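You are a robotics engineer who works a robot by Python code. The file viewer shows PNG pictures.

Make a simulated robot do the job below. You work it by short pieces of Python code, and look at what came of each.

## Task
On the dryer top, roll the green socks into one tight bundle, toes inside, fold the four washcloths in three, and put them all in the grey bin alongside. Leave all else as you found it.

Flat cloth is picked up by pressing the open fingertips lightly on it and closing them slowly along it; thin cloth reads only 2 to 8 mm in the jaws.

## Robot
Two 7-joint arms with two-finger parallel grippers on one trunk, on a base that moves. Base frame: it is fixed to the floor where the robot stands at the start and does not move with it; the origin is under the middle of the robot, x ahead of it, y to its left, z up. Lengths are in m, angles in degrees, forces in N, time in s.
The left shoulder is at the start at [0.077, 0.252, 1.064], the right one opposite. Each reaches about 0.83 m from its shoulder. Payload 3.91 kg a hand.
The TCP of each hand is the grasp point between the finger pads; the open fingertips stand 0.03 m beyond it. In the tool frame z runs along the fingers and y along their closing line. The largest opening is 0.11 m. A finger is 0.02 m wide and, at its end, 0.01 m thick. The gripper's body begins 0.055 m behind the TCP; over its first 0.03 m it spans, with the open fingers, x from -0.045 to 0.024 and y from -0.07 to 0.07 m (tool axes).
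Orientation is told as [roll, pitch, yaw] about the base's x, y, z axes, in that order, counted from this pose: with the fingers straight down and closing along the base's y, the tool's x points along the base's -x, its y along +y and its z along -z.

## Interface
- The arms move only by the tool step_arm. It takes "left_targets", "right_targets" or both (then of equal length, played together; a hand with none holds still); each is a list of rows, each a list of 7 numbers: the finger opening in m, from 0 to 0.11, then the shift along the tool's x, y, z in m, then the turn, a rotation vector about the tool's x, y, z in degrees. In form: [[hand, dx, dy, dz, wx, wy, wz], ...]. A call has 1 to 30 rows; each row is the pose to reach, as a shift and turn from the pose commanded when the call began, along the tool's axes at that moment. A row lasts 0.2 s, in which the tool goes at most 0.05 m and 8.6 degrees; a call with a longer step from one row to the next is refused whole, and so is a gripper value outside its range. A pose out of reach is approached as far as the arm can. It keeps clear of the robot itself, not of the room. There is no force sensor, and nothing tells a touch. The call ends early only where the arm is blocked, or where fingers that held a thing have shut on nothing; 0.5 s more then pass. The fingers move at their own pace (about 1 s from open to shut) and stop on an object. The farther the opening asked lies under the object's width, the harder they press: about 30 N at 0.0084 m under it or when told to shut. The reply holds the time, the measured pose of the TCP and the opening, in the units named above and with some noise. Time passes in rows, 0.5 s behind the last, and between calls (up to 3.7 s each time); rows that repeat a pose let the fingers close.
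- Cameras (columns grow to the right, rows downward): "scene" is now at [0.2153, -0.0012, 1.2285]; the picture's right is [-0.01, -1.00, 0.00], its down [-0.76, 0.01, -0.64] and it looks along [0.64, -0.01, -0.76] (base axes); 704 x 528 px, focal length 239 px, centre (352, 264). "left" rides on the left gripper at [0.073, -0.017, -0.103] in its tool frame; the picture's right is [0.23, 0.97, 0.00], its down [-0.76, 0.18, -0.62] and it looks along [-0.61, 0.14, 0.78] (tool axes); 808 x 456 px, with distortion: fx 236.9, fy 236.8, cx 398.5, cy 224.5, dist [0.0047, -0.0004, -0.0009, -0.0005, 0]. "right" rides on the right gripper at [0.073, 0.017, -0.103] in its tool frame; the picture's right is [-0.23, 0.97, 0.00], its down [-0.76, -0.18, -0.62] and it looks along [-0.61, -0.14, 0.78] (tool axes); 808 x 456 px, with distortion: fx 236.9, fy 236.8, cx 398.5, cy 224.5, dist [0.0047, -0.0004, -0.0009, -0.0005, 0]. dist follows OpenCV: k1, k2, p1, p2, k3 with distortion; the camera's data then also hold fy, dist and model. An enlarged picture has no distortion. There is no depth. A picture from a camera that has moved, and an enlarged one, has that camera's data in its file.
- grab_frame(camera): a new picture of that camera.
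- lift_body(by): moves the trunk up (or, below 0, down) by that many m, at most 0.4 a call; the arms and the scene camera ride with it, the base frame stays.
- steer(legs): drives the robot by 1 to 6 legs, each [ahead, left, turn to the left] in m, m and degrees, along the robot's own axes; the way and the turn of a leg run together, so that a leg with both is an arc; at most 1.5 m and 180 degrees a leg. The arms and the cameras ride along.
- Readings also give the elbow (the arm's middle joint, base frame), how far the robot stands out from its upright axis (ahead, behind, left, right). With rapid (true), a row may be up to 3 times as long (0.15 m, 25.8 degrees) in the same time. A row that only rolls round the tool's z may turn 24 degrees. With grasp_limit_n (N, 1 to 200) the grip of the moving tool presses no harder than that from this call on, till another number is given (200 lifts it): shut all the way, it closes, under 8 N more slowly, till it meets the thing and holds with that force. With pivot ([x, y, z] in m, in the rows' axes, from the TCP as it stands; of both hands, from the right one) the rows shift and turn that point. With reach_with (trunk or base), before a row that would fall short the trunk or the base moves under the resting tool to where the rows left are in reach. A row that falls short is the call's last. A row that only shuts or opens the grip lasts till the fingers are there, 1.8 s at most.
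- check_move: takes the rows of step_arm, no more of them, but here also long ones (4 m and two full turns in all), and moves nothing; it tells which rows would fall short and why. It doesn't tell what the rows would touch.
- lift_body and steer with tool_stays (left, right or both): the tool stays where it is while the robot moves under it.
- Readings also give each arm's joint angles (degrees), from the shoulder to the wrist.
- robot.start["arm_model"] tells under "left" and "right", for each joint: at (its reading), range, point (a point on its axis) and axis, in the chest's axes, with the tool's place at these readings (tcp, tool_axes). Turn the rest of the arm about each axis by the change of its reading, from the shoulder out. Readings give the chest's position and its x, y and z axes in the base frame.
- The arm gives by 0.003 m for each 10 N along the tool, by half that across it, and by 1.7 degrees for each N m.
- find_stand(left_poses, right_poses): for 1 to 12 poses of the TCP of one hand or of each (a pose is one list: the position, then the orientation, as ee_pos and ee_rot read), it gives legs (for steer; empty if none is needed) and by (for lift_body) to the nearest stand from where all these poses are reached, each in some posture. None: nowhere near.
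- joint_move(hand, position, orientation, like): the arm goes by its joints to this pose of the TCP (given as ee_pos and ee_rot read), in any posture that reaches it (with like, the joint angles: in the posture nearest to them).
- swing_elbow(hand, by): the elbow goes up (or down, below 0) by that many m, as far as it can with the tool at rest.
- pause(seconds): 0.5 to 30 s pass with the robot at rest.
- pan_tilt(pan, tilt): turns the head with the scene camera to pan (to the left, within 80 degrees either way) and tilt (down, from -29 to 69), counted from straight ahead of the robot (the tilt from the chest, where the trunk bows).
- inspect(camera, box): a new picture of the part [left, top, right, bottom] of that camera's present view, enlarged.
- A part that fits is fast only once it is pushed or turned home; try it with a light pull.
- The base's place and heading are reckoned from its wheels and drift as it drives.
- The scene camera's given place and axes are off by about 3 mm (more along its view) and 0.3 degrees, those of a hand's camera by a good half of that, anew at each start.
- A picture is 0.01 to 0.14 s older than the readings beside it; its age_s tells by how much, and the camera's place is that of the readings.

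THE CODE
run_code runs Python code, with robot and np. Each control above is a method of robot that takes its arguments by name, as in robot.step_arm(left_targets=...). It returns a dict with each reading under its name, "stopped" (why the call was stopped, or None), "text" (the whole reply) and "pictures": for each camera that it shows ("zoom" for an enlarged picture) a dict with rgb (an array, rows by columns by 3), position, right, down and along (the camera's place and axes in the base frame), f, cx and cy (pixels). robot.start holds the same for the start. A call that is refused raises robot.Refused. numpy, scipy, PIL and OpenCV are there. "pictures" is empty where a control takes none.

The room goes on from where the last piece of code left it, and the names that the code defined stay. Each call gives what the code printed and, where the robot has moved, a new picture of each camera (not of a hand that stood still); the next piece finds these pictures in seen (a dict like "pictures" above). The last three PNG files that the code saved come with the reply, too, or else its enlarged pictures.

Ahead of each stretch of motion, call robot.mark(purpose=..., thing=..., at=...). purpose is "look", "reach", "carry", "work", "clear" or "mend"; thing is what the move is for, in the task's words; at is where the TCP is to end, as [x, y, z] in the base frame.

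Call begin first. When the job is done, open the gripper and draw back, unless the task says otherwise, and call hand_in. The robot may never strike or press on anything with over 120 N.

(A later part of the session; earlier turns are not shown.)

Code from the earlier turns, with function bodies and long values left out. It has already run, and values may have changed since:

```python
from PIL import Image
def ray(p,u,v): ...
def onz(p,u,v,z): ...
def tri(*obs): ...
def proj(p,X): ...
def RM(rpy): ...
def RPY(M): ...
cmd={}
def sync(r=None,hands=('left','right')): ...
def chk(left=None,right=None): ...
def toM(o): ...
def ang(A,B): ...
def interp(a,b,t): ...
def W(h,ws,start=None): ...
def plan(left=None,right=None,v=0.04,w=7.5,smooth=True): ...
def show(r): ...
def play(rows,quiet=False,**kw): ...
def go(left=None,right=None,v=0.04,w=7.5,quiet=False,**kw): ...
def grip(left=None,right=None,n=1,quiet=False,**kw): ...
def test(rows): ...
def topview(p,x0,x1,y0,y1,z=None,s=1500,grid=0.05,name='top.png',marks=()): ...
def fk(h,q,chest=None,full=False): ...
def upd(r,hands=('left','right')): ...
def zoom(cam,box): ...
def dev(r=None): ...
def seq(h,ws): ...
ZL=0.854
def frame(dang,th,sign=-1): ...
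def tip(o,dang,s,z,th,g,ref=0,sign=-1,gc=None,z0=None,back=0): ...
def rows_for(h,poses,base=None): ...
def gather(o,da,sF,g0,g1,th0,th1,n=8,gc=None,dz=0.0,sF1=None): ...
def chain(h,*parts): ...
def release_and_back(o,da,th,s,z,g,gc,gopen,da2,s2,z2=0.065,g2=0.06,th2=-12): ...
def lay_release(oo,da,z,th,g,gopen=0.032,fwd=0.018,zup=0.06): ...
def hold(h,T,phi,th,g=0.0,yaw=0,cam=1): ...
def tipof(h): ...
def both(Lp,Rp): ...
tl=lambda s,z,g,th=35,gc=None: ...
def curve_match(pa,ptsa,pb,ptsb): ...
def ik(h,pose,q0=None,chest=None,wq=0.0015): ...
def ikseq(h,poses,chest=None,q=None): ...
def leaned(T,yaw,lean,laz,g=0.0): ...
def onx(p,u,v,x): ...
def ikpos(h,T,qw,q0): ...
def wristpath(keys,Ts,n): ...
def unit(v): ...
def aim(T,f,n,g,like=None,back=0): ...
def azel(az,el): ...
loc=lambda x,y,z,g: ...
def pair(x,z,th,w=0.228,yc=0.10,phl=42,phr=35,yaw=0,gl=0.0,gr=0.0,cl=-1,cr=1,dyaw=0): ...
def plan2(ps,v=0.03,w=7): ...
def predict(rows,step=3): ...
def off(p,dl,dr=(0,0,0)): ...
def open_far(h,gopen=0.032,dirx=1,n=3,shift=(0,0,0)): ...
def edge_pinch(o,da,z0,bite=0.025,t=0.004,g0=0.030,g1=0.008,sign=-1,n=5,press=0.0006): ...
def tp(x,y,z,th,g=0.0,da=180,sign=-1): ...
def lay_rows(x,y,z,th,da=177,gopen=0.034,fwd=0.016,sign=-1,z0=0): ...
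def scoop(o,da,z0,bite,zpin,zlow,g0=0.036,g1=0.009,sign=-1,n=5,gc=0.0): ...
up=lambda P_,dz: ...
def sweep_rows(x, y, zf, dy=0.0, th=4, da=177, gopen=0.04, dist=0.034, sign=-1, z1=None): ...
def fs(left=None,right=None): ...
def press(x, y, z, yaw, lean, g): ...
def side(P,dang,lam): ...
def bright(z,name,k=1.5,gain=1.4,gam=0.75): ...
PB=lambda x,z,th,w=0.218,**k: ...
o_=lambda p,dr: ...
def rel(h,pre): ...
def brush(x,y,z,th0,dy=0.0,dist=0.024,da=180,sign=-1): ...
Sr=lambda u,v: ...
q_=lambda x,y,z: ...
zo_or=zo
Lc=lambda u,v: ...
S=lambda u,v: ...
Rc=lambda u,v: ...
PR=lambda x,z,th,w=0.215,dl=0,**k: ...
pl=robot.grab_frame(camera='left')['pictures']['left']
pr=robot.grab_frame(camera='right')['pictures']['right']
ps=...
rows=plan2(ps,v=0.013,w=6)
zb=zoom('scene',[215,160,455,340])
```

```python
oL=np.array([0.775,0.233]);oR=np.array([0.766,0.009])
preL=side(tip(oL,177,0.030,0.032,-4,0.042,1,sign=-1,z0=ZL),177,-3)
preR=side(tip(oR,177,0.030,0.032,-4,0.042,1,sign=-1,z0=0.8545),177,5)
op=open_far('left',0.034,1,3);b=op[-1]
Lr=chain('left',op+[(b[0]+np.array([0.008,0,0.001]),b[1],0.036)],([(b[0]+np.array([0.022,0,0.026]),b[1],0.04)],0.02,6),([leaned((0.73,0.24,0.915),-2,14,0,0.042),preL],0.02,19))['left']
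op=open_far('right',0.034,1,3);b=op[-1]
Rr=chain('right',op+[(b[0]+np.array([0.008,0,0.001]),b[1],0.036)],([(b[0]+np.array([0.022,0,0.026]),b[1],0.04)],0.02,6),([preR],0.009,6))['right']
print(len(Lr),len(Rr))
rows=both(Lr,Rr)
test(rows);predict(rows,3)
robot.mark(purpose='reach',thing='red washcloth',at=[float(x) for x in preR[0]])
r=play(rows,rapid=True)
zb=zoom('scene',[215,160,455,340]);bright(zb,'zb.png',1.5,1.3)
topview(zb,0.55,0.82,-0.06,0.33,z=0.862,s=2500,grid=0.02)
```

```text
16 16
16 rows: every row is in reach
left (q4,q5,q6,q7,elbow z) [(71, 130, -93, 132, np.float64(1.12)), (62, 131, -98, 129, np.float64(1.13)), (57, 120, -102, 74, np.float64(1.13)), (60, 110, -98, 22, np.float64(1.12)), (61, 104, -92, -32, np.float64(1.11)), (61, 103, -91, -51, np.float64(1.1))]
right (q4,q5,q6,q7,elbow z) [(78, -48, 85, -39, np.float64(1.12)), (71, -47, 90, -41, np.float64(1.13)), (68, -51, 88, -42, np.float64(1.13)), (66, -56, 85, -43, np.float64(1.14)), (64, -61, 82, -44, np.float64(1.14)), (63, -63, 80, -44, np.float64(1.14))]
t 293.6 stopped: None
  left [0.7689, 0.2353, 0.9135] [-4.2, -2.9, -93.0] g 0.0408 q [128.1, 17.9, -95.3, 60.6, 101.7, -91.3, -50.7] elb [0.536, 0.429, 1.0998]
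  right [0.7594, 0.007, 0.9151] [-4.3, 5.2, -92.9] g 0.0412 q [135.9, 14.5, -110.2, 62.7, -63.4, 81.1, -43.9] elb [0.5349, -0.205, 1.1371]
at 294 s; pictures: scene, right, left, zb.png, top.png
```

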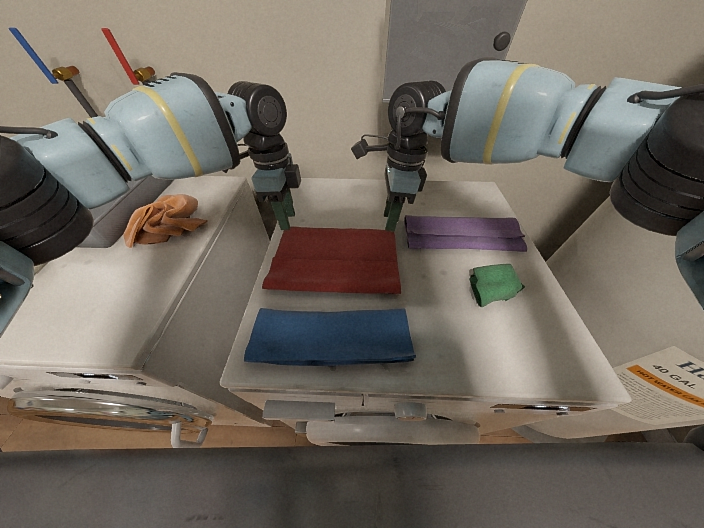

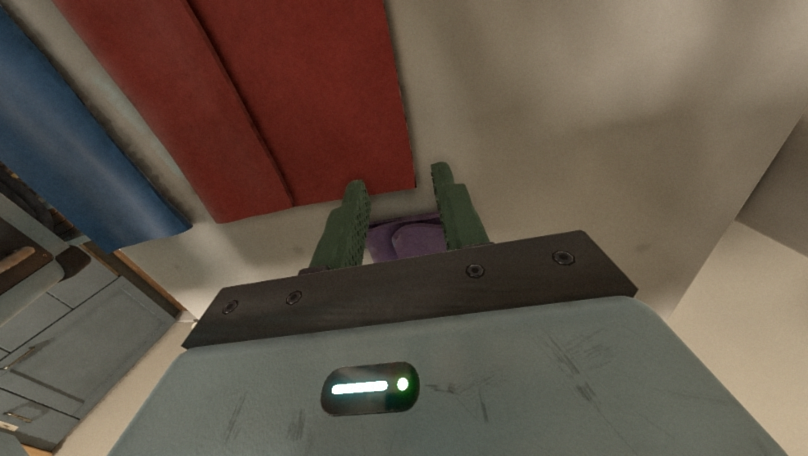

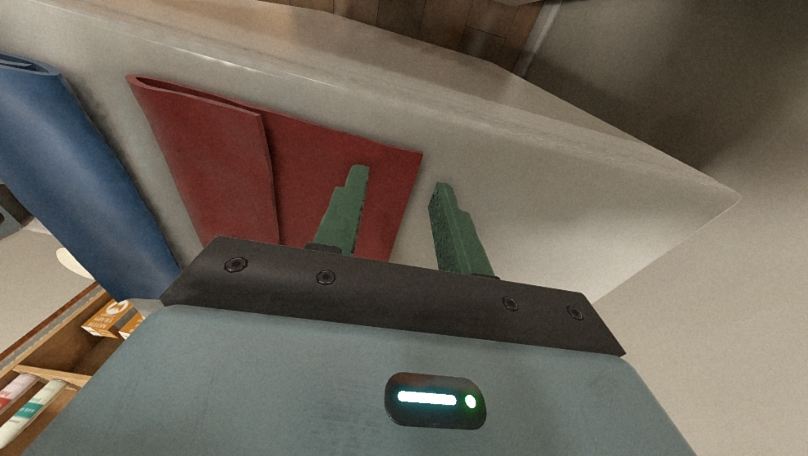

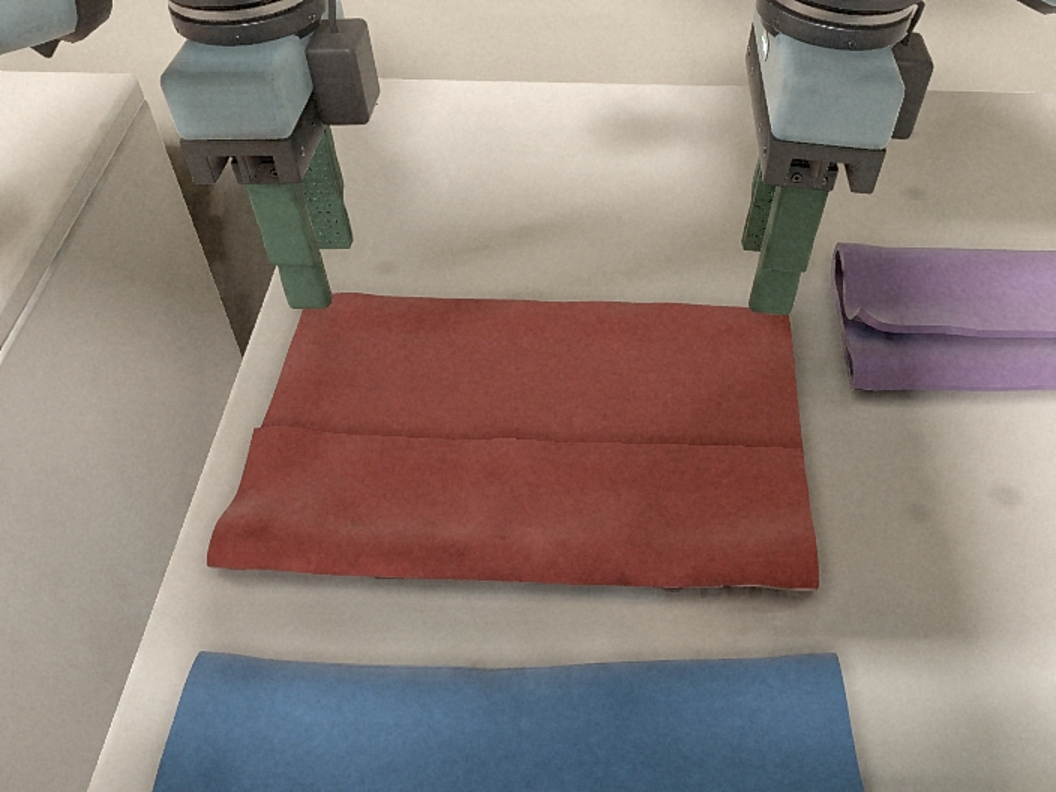

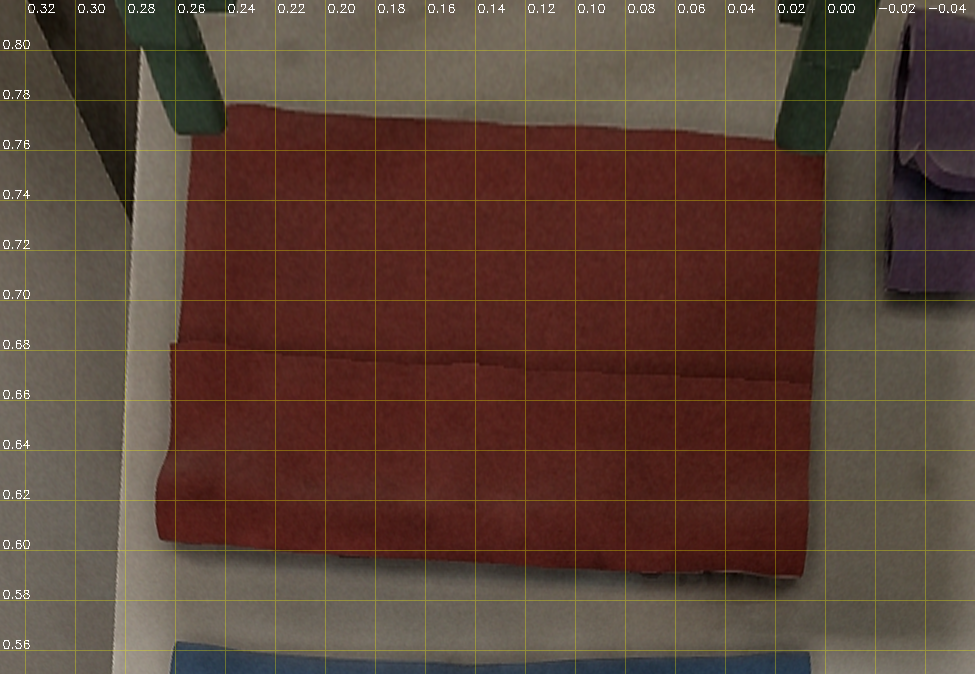

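```python
pl=robot.grab_frame(camera='left')['pictures']['left'];pr=robot.grab_frame(camera='right')['pictures']['right']
cl=onz(pl,421,154.5,0.859);cr=onz(pr,415,187.5,0.859)
print(cl,onz(pl,388,255,0.859),cr,onz(pr,387,20,0.859))
print('flap',onz(pl,261,116,0.864),onz(pr,295,206,0.864),'fold',onz(pl,127,76,0.862),onz(pr,217,223,0.862))
oL=np.array([cl[0]-0.001,cl[1]-0.014]);oR=np.array([cr[0],cr[1]+0.014])
scL=[side(P,177,-2) for P in scoop(oL,177,0.8535,0.030,0.0022,0.0003,g0=0.042,g1=0.009,sign=-1,n=6)]
scR=[side(P,177,2) for P in scoop(oR,177,0.8523,0.030,0.0022,0.0003,g0=0.042,g1=0.009,sign=-1,n=6)]
rows=plan(left=[up(scL[0],0.008),scL[0]],right=[up(scR[0],0.008),scR[0]],v=[0.015,0.005])
r=play(rows);print(dev())
zl=zoom('left',[290,110,510,235]);zr=zoom('right',[290,110,510,235])
bright({'rgb':np.vstack([zl['rgb'],zr['rgb']])},'h.png',1.2,1.6)
```

```text
[0.7783 0.2469 0.859 ] [0.7711 0.1414 0.859 ] [ 0.7632 -0.0053  0.859 ] [0.7711 0.092  0.859 ]
flap [0.6752 0.2525 0.864 ] [0.6656 0.0029 0.864 ] fold [0.5974 0.2587 0.862 ] [0.5831 0.0019 0.862 ]
t 294.8 stopped: None
  left [0.7691, 0.2344, 0.8874] [-2.1, -2.1, -93.0] g 0.0408 q [125.9, 18.6, -96.0, 63.2, 98.5, -87.8, -49.0] elb [0.536, 0.433, 1.087]
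  right [0.7551, 0.0085, 0.8851] [-2.0, 2.0, -92.9] g 0.0416 q [134.7, 14.0, -112.6, 65.9, -67.5, 77.7, -40.3] elb [0.5371, -0.2021, 1.1288]
{'left': [-0.0004, 0.0, 0.0022], 'right': [-0.0001, 0.0004, 0.0011]}
at 295 s; pictures: scene, right, left, h.png
```

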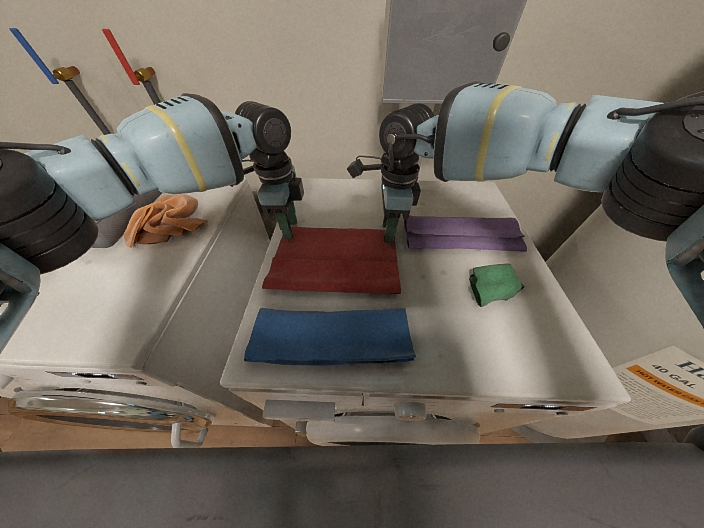

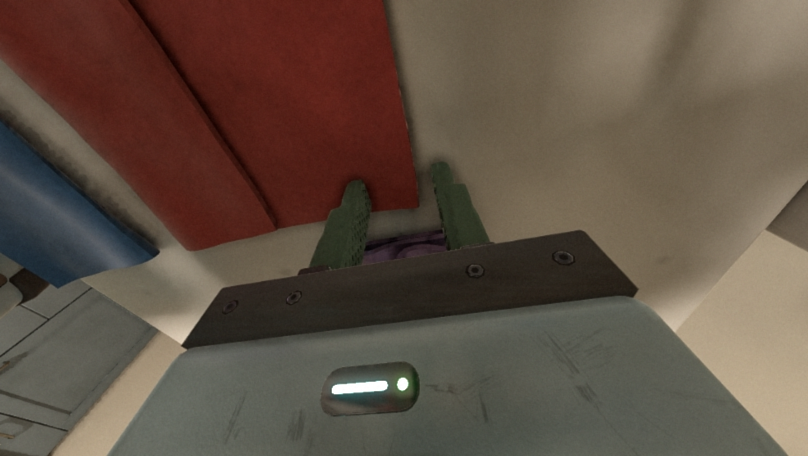

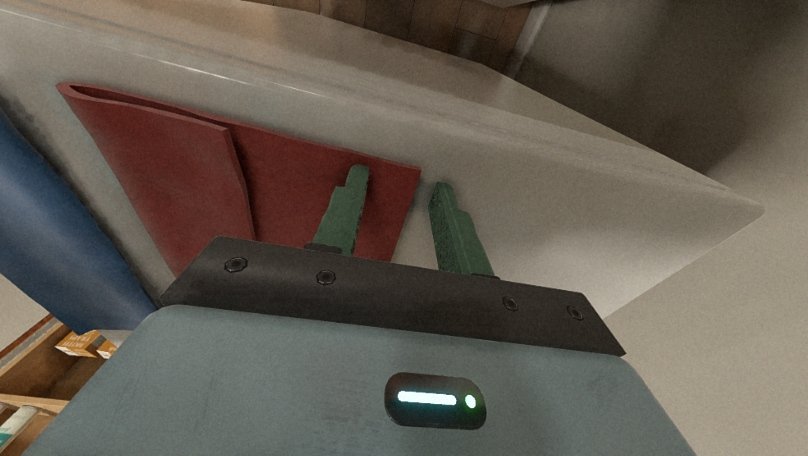

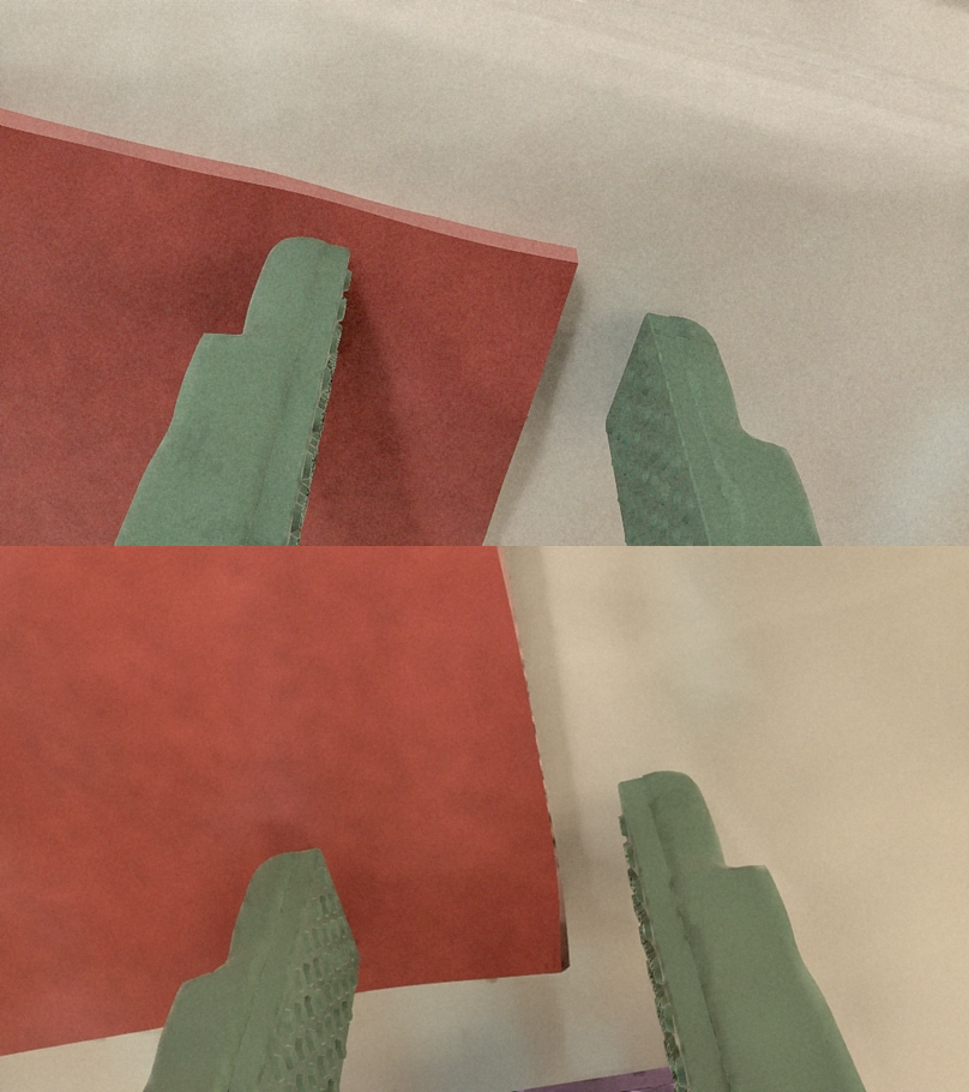

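```python
def closing(sc,dz=0.0):
    s=[up(P,dz) for P in sc[1:]]
    s[-2]=(s[-2][0],s[-2][1],0.0)
    return s
r=play({'left':closing(scL),'right':closing(scR,-0.0004)},grasp_limit_n=20);print(dev())
zl=zoom('left',[330,130,470,209]);zr=zoom('right',[330,140,470,219])
bright({'rgb':np.vstack([zl['rgb'],zr['rgb']])},'h.png',1.2,1.6)
zb=zoom('scene',[260,175,420,295]);bright(zb,'zb.png',1.7,1.5)
```

```text
t 296.7 stopped: None
  left [0.7556, 0.2348, 0.8877] [-6.0, -2.0, -93.1] g 0.0042 q [125.4, 18.7, -95.4, 63.5, 100.4, -90.9, -48.9] elb [0.536, 0.434, 1.0861]
  right [0.7408, 0.009, 0.8853] [-5.8, 2.0, -93.1] g 0.0048 q [134.7, 14.2, -113.1, 66.6, -64.3, 79.6, -40.4] elb [0.5361, -0.2031, 1.1309]
{'left': [0.0005, -0.0003, 0.0023], 'right': [0.0, 0.0001, 0.0015]}
at 297 s; pictures: scene, right, left, h.png, zb.png
```

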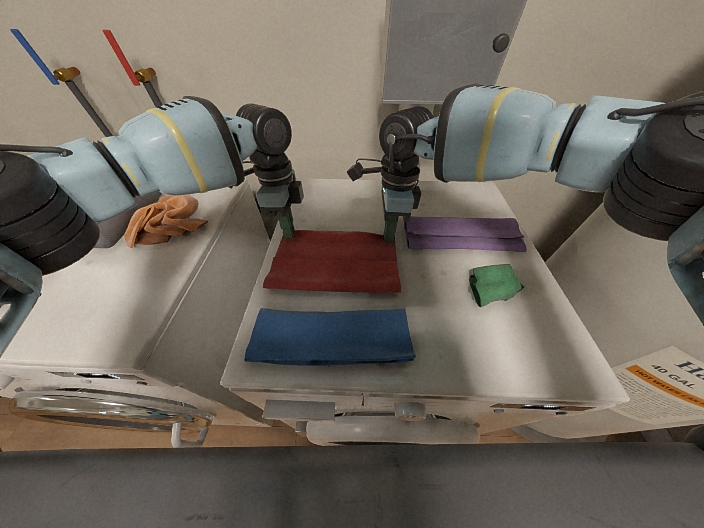

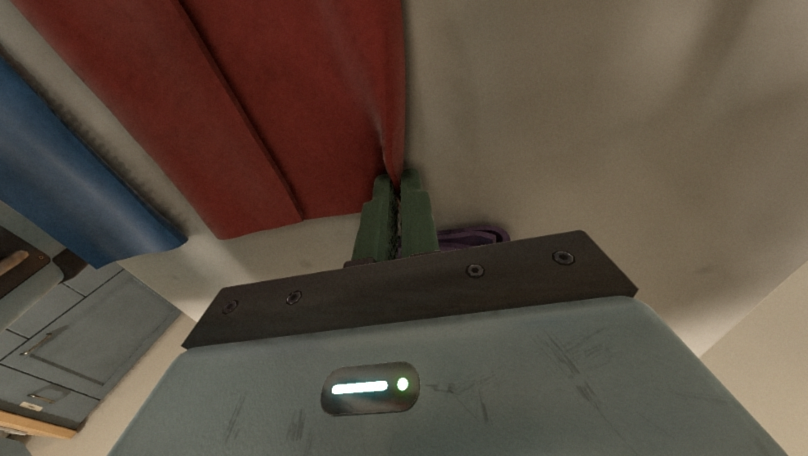

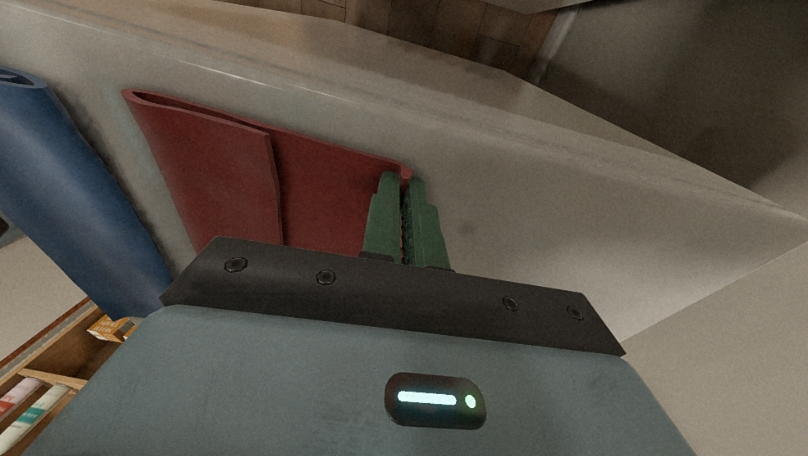

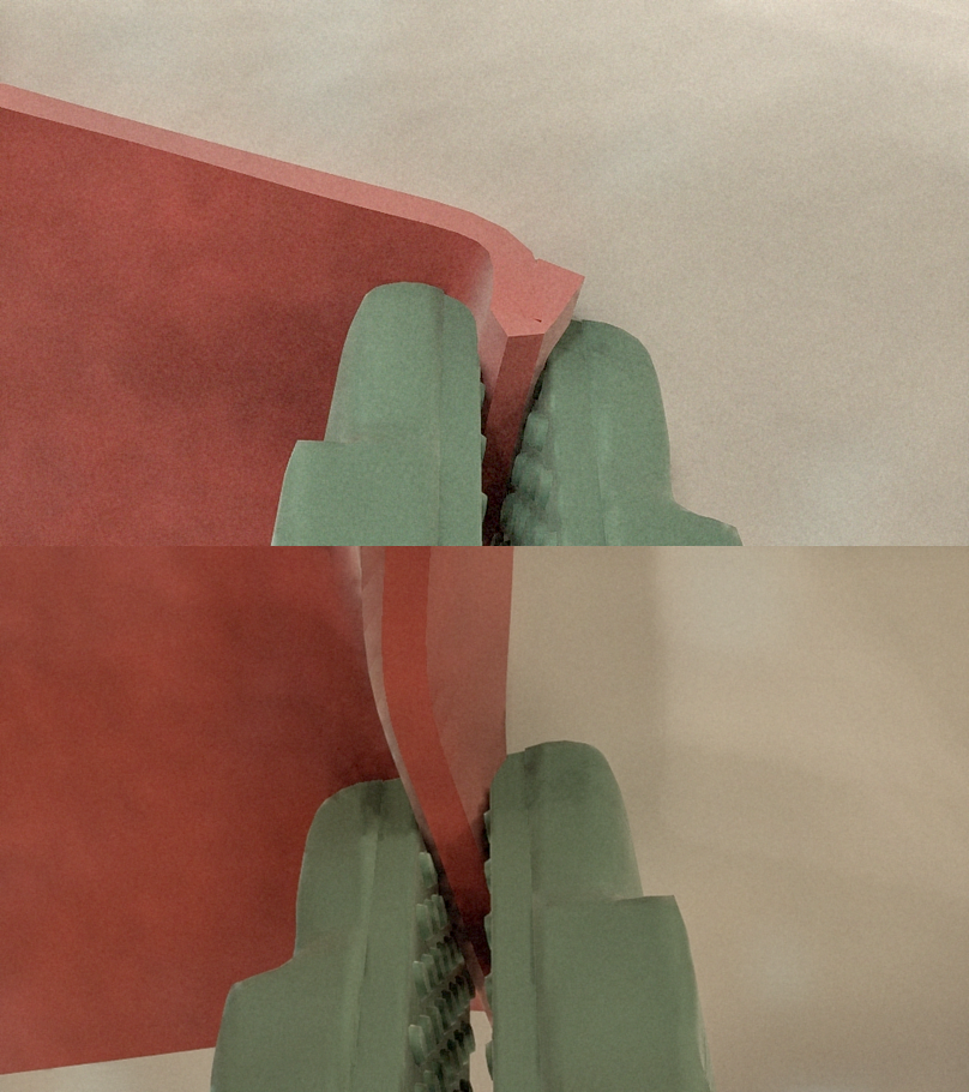

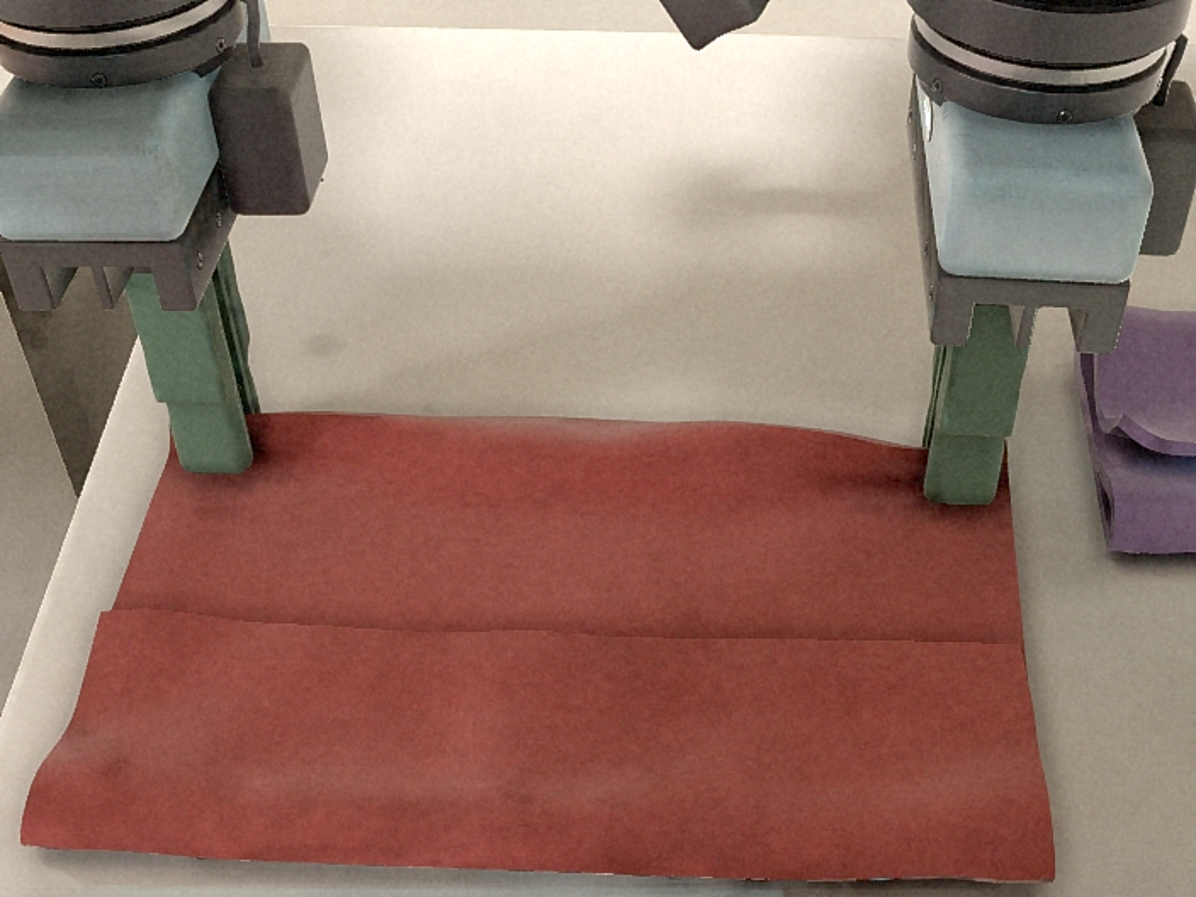

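```python
def arc(h,xe,dz=0.0,da=177):
    t=tipof(h);base=[(0.740,0.888,-2),(0.708,0.917,6),(0.670,0.924,14),(0.637,0.907,24),(0.617,0.881,30)]
    k=(t[0]-xe)/(0.748-0.617);out=[]
    for x,z,th in base:
        xx=t[0]-(0.748-x)*k
        out.append(tp(xx,t[1]+(t[0]-xx)*np.tan(np.radians(180-da)),0.881+(z-0.881)*(k if z>0.89 else 1)+dz,th,0.0,da))
    return out
rows=plan(left=arc('left',0.622,0.001),right=arc('right',0.614),v=0.016,w=6)
test(rows);predict(rows,3)
robot.mark(purpose='work',thing='red washcloth',at=[float(x) for x in rows['right'][-1][0]])
r=play(rows)
zb=zoom('scene',[215,160,455,340]);bright(zb,'zb.png',1.5,1.3)
topview(zb,0.55,0.82,-0.06,0.33,z=0.864,s=2500,grid=0.02)
zl=zoom('left',[290,70,540,211]);bright(zl,'zl.png',1.3,1.5)
```

```text
13 rows: every row is in reach
left (q4,q5,q6,q7,elbow z) [(76, 98, -90, -41, np.float64(1.11)), (94, 93, -87, -30, np.float64(1.13)), (113, 83, -84, -17, np.float64(1.13)), (128, 68, -83, -4, np.float64(1.11)), (131, 63, -83, 0, np.float64(1.1))]
right (q4,q5,q6,q7,elbow z) [(77, -67, 78, -33, np.float64(1.17)), (94, -74, 73, -20, np.float64(1.2)), (111, -86, 68, -4, np.float64(1.22)), (124, -103, 68, 15, np.float64(1.21)), (127, -109, 69, 21, np.float64(1.21))]
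t 299.8 stopped: None
  left [0.6077, 0.2417, 0.9069] [29.9, 0.2, -92.9] g 0.0044 q [133.0, 40.7, -101.0, 131.2, 63.6, -81.2, 0.9] elb [0.479, 0.55, 1.1139]
  right [0.5988, 0.0174, 0.9067] [29.9, 0.2, -93.1] g 0.0044 q [149.0, 23.9, -116.3, 127.4, -109.1, 71.6, 20.3] elb [0.5002, -0.2589, 1.199]
at 300 s; pictures: scene, right, left, zb.png, top.png, zl.png
```

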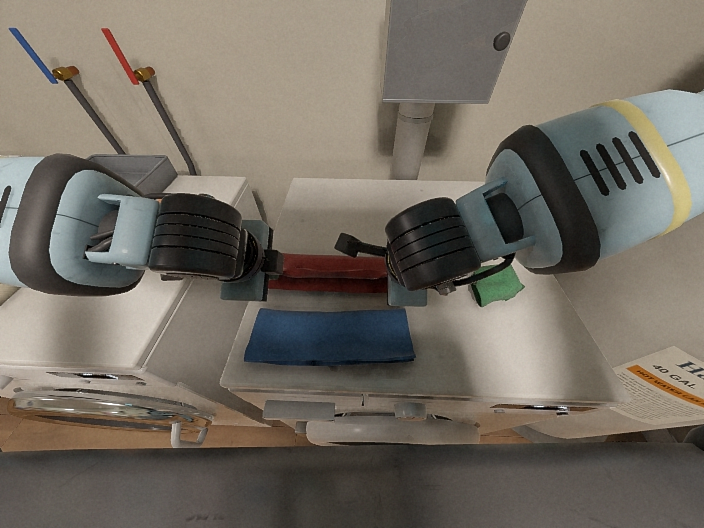

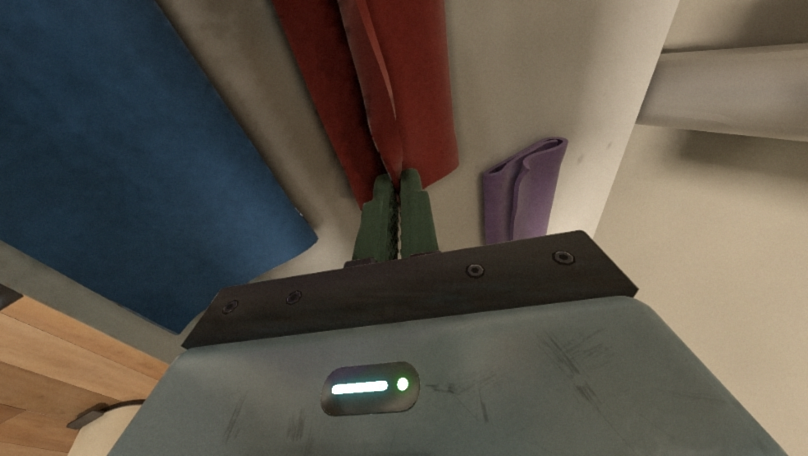

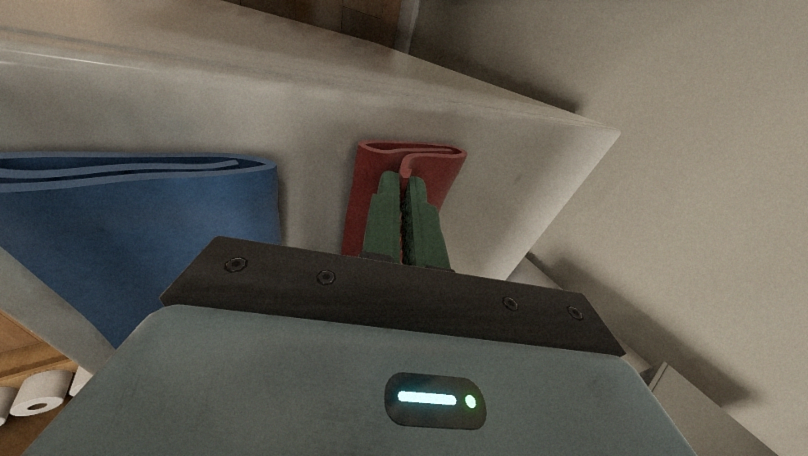

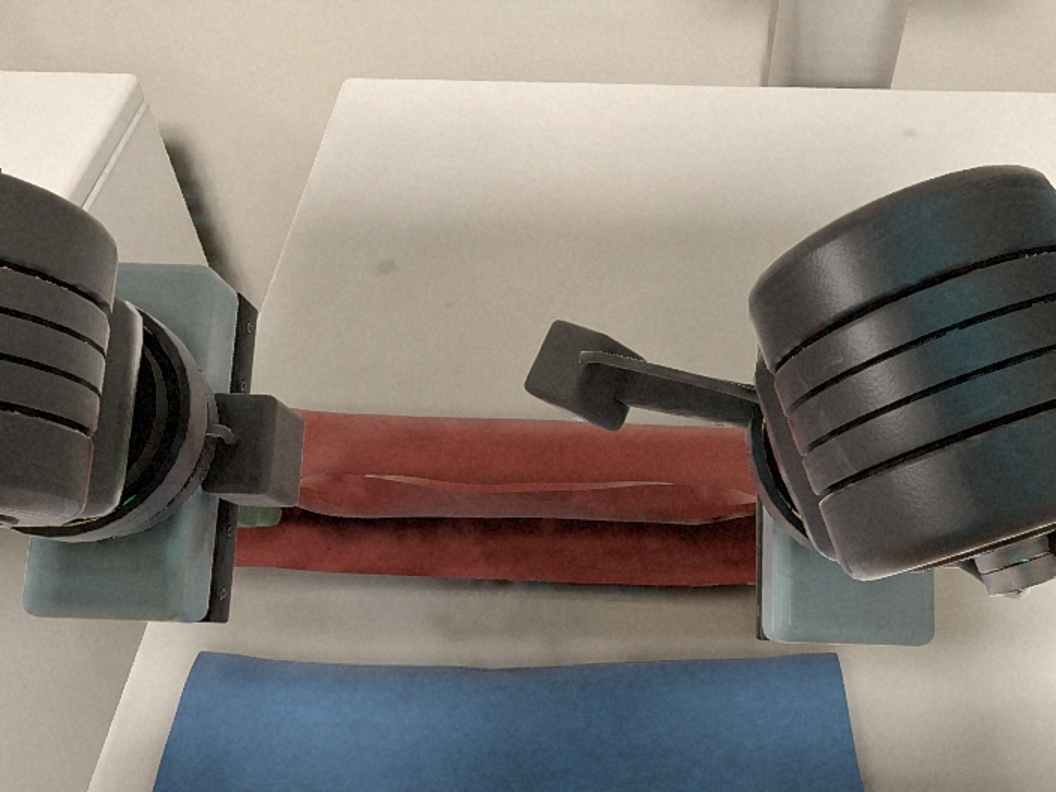

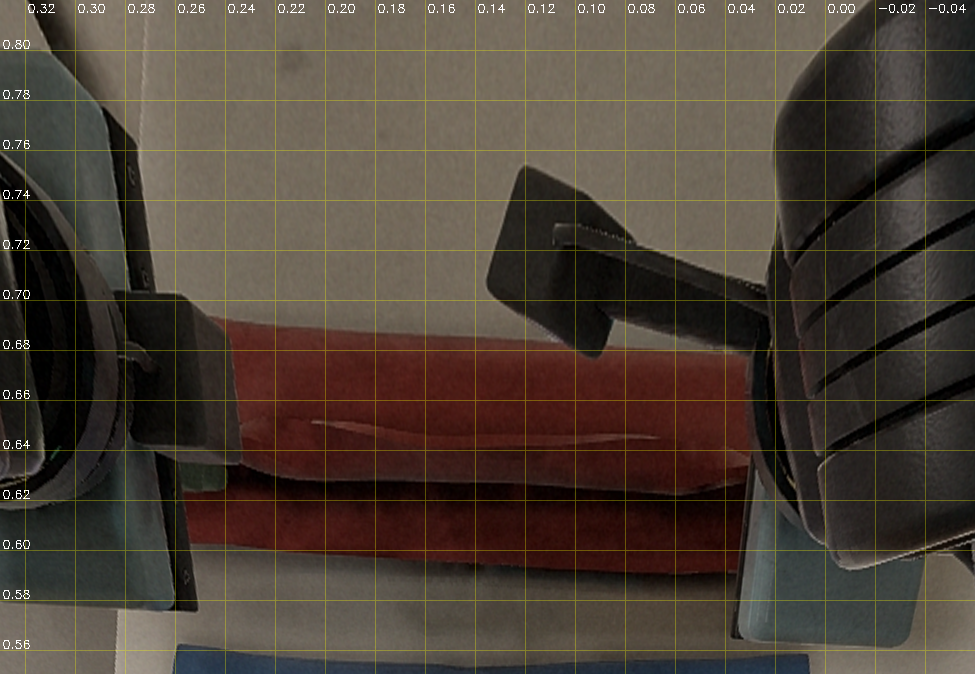

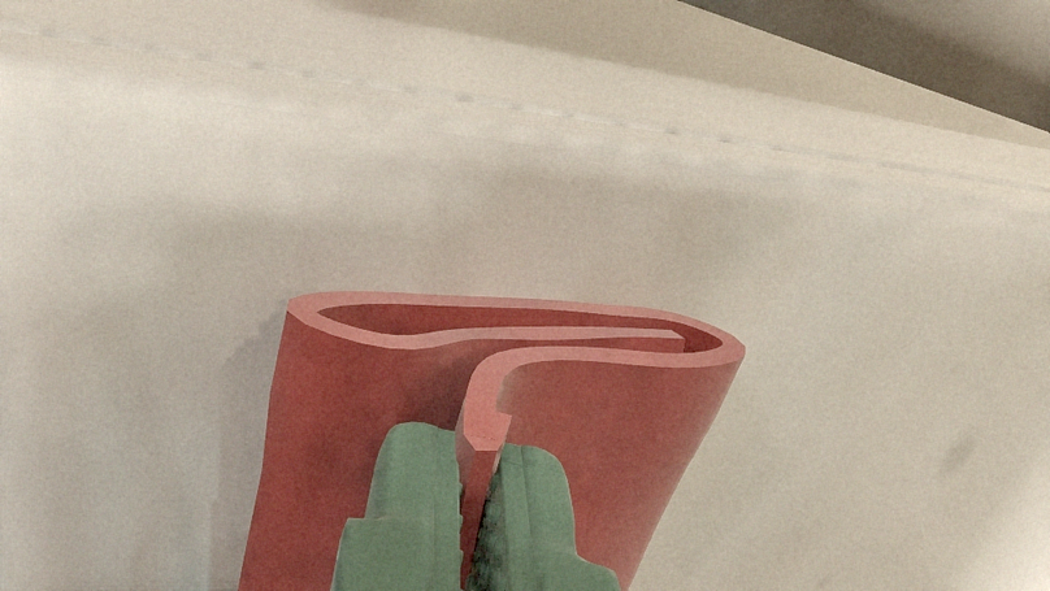

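```python
tl,tr=tipof('left'),tipof('right')
a=[tp(tl[0]-0.003,tl[1]+0.0025,tl[2]-0.001,34,0.0,177)];b=[tp(tr[0]-0.003,tr[1]-0.0025,tr[2]-0.001,34,0.0,177)]
rows={'left':a+brush(tl[0]-0.0015,tl[1]+0.002,0.881,33,-0.012,da=177),'right':b+brush(tr[0]-0.0015,tr[1]-0.002,0.880,33,0.014,da=177)}
for h in rows: rows[h].insert(4,interp(rows[h][3],rows[h][4],0.5))
test(rows)
robot.mark(purpose='clear',thing='red washcloth',at=[float(x) for x in rows['right'][-1][0]])
r=play(rows)
```

```text
11 rows: every row is in reach
t 302.7 stopped: None
  left [0.5722, 0.2336, 0.9492] [2.2, 0.0, -93.1] g 0.0402 q [137.5, 37.1, -94.6, 118.4, 101.0, -88.0, -12.5] elb [0.4851, 0.532, 1.1411]
  right [0.5636, 0.0314, 0.9488] [2.0, -0.1, -93.0] g 0.0396 q [149.3, 25.0, -107.1, 115.0, -71.2, 75.9, -2.8] elb [0.496, -0.2639, 1.204]
at 303 s; pictures: scene, right, left
```

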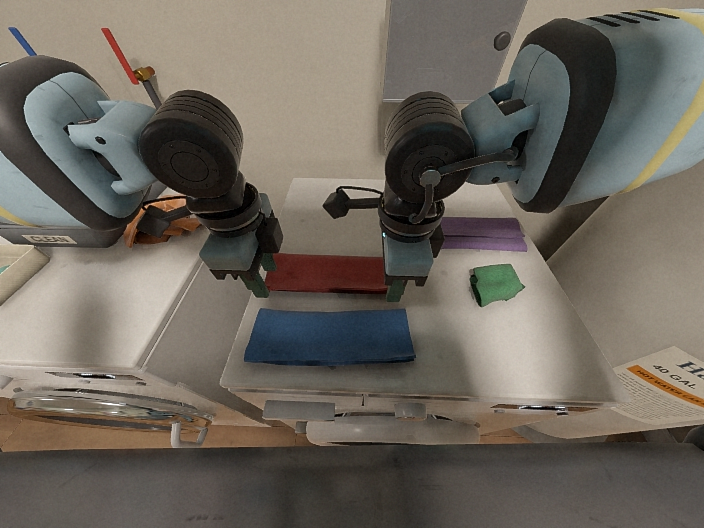

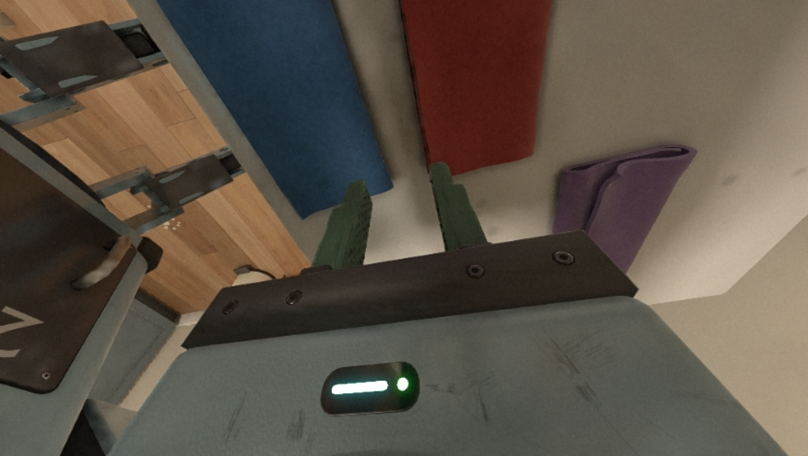

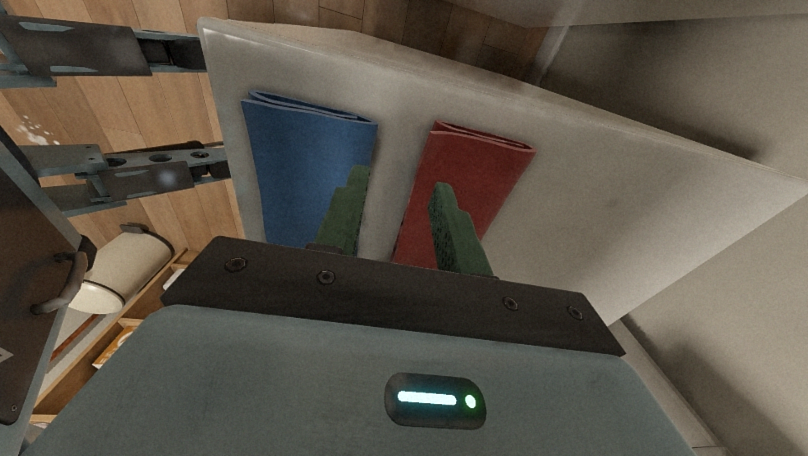

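```python
zb=zoom('scene',[245,205,425,340]);bright(zb,'zb.png',1.5,1.3)
topview(zb,0.55,0.75,-0.06,0.33,z=0.866,s=2500,grid=0.02)
zl=zoom('left',[340,100,590,241]);zr=zoom('right',[300,0,680,214])
bright({'rgb':np.vstack([zl['rgb'],zr['rgb']])},'h.png',1.2,1.6)
```

```text
at 303 s; pictures: zb.png, top.png, h.png
```

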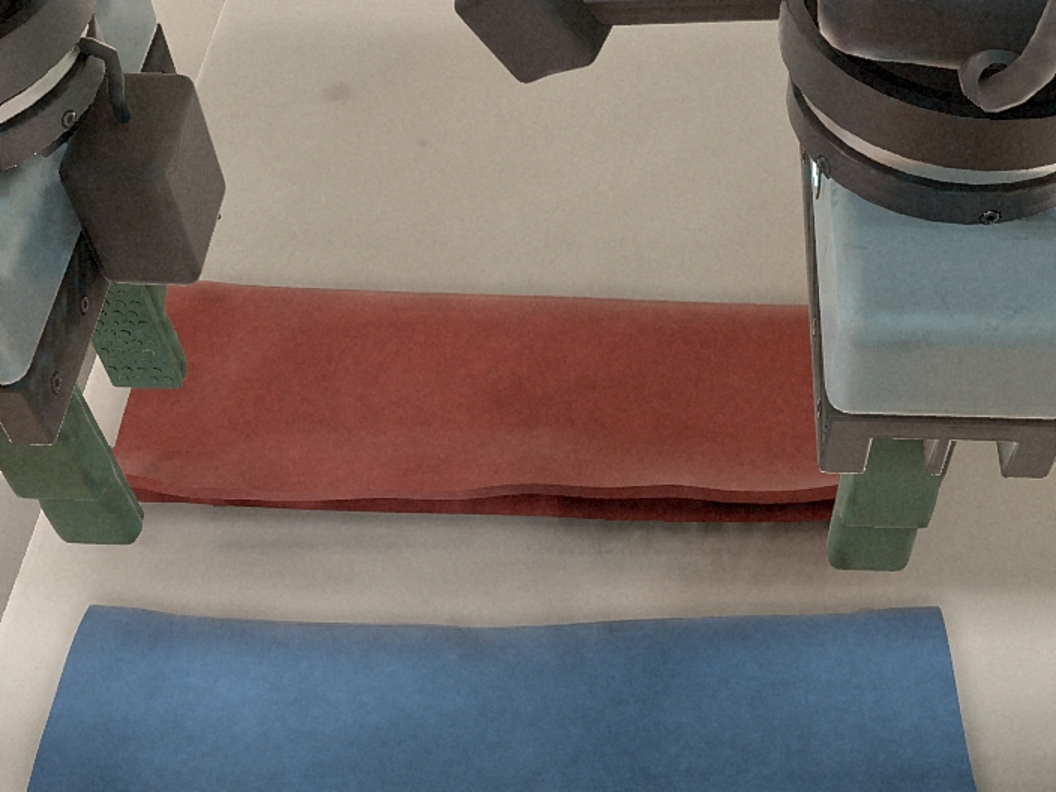

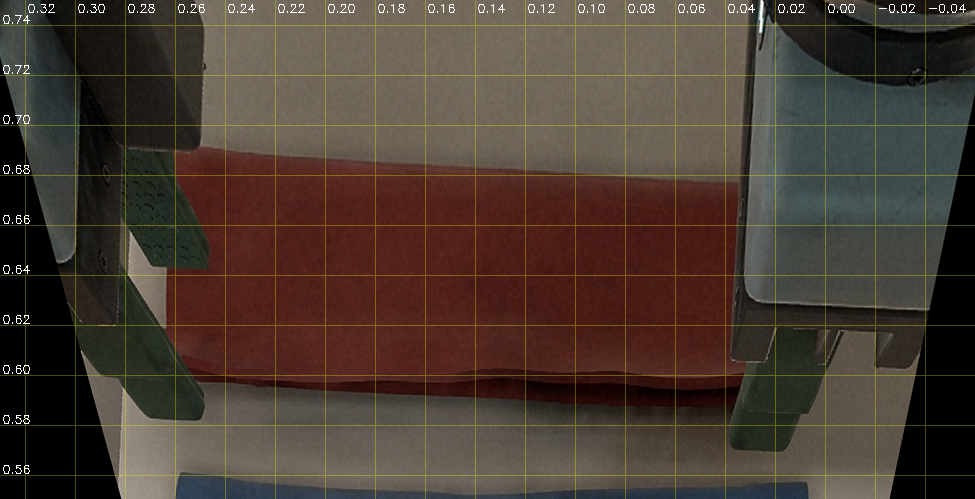

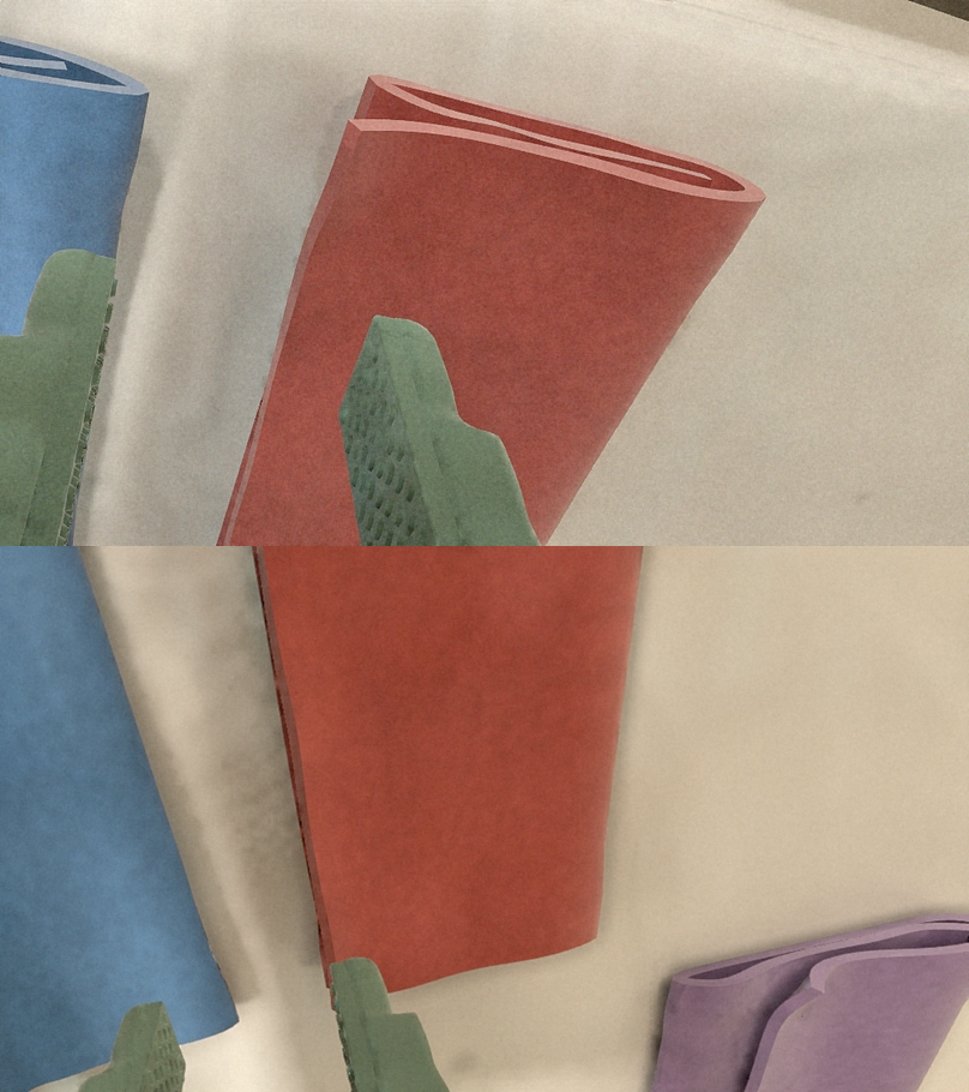

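```python
a=press(0.633,0.150,0.8645,-3,10,0.08)
b=press(0.856,0.150,0.8645,-3,20,0.08)
Lr=chain('left',([up(a,0.025)],0.03,8.4),([a],0.008,7))['left']
Rready=aim((0.70,-0.05,0.995),azel(78,-15),azel(-12,0),0.04,like=hold('right',(0,0,0),70,0,cam=1)[1])
Rr=chain('right',([Rready],0.02,6.5))['right']
rows=both(Lr,Rr);print(len(Lr),len(Rr));test(rows);predict(rows,3)
cm=cmd['left'];cmd['left']=a;sl=plan(left=[b],v=0.022);cmd['left']=cm
test({'left':Lr+sl['left']})
robot.mark(purpose='reach',thing='red washcloth',at=[float(x) for x in a[0]])
r=play(rows);print(dev())
```

```text
15 12
15 rows: every row is in reach
left (q4,q5,q6,q7,elbow z) [(116, 99, -85, 13, np.float64(1.14)), (112, 96, -82, 38, np.float64(1.14)), (109, 93, -81, 64, np.float64(1.14)), (106, 91, -80, 81, np.float64(1.14)), (106, 89, -79, 82, np.float64(1.13)), (106, 89, -79, 82, np.float64(1.13))]
right (q4,q5,q6,q7,elbow z) [(117, -72, 65, -12, np.float64(1.17)), (114, -67, 54, -26, np.float64(1.12)), (109, -52, 45, -45, np.float64(1.08)), (100, -32, 43, -68, np.float64(1.04)), (100, -32, 43, -68, np.float64(1.04)), (100, -32, 43, -68, np.float64(1.04))]
25 rows: left hand would fall short: row 10, 11, 12, 13, 14, 15, 16, 17 (row 10: the arm would meet the other arm; short by 0.004 m and 4.0 degrees; another posture of the arm reaches the last pose; with reach_with the robot looks for a place from which the rows are in reach)
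t 306.2 stopped: None
  left [0.6278, 0.1507, 0.896] [-0.1, -10.1, -3.2] g 0.08 q [134.6, 21.5, -101.7, 106.1, 89.4, -78.4, 81.3] elb [0.5261, 0.4498, 1.1301]
  right [0.6939, -0.0782, 1.0028] [-0.1, 74.9, -101.9] g 0.0396 q [110.3, 60.9, -77.0, 100.2, -31.6, 43.5, -67.6] elb [0.398, -0.4259, 1.0348]
{'left': [0.0, 0.0004, 0.0002], 'right': [-0.0001, 0.0001, 0.0]}
at 306 s; pictures: scene, right, left
```

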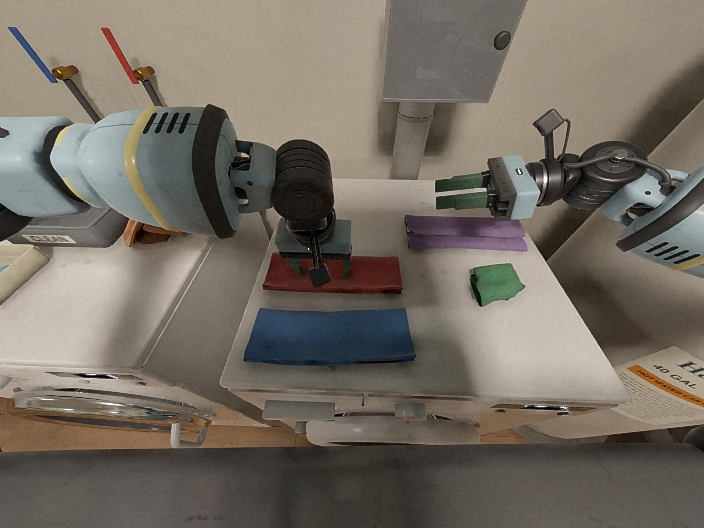

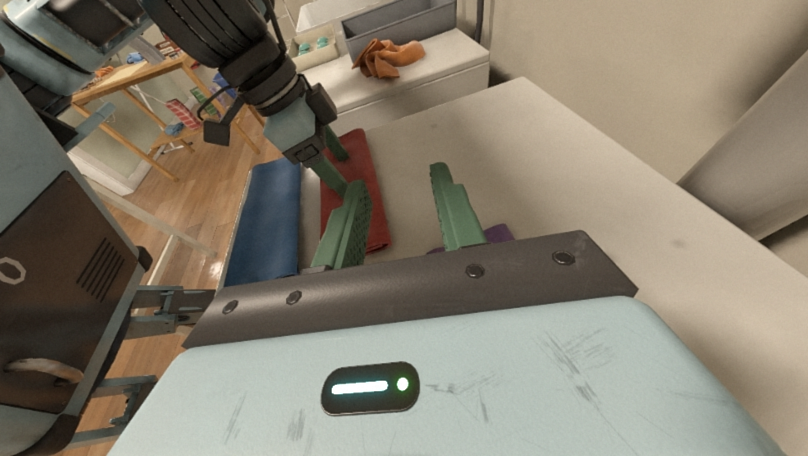

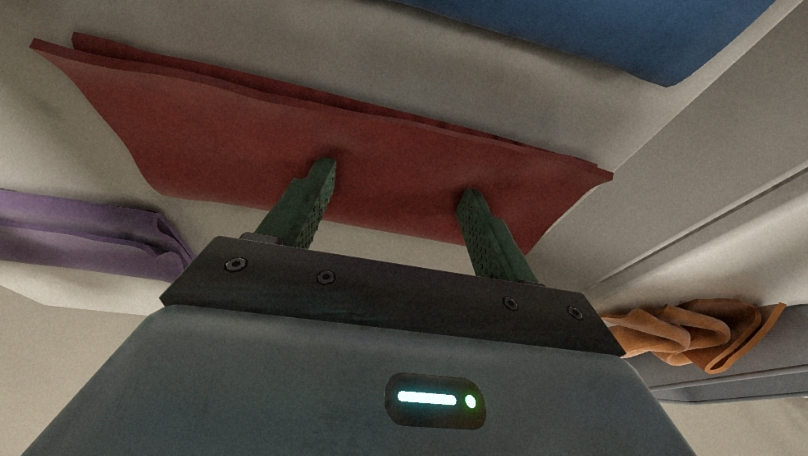

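```python
a2=press(0.635,0.150,0.8633,-3,10,0.08)
b=press(0.856,0.150,0.8640,-3,20,0.08)
rows=chain('left',[a2],([b],0.022,7))
test(rows)
robot.mark(purpose='carry',thing='red washcloth',at=[float(x) for x in b[0]])
r=play(rows);print(dev())
zr=zoom('right',[330,22,450,90]);bright(zr,'zr.png',1.7,1.2,0.85)
zs=zoom('scene',[110,180,220,262]);bright(zs,'zb.png',1.7,1.2,0.85)
bright(zo_or,'zo.png',1.7,1.2,0.85)
```

```text
11 rows: every row is in reach
t 308.8 stopped: None
  left [0.8448, 0.1502, 0.8964] [0.1, -20.1, -3.2] g 0.08 q [127.3, 4.6, -100.3, 51.3, 86.1, -71.2, 45.5] elb [0.5452, 0.353, 1.093]
  right [0.6937, -0.0782, 1.003] [0.0, 74.9, -101.8] g 0.0396 q [111.2, 61.0, -78.3, 100.2, -30.8, 43.3, -68.3] elb [0.3981, -0.426, 1.0379]
{'left': [-0.001, -0.0003, 0.0008], 'right': [-0.0003, 0.0001, 0.0002]}
at 309 s; pictures: scene, left, zr.png, zb.png, zo.png
```

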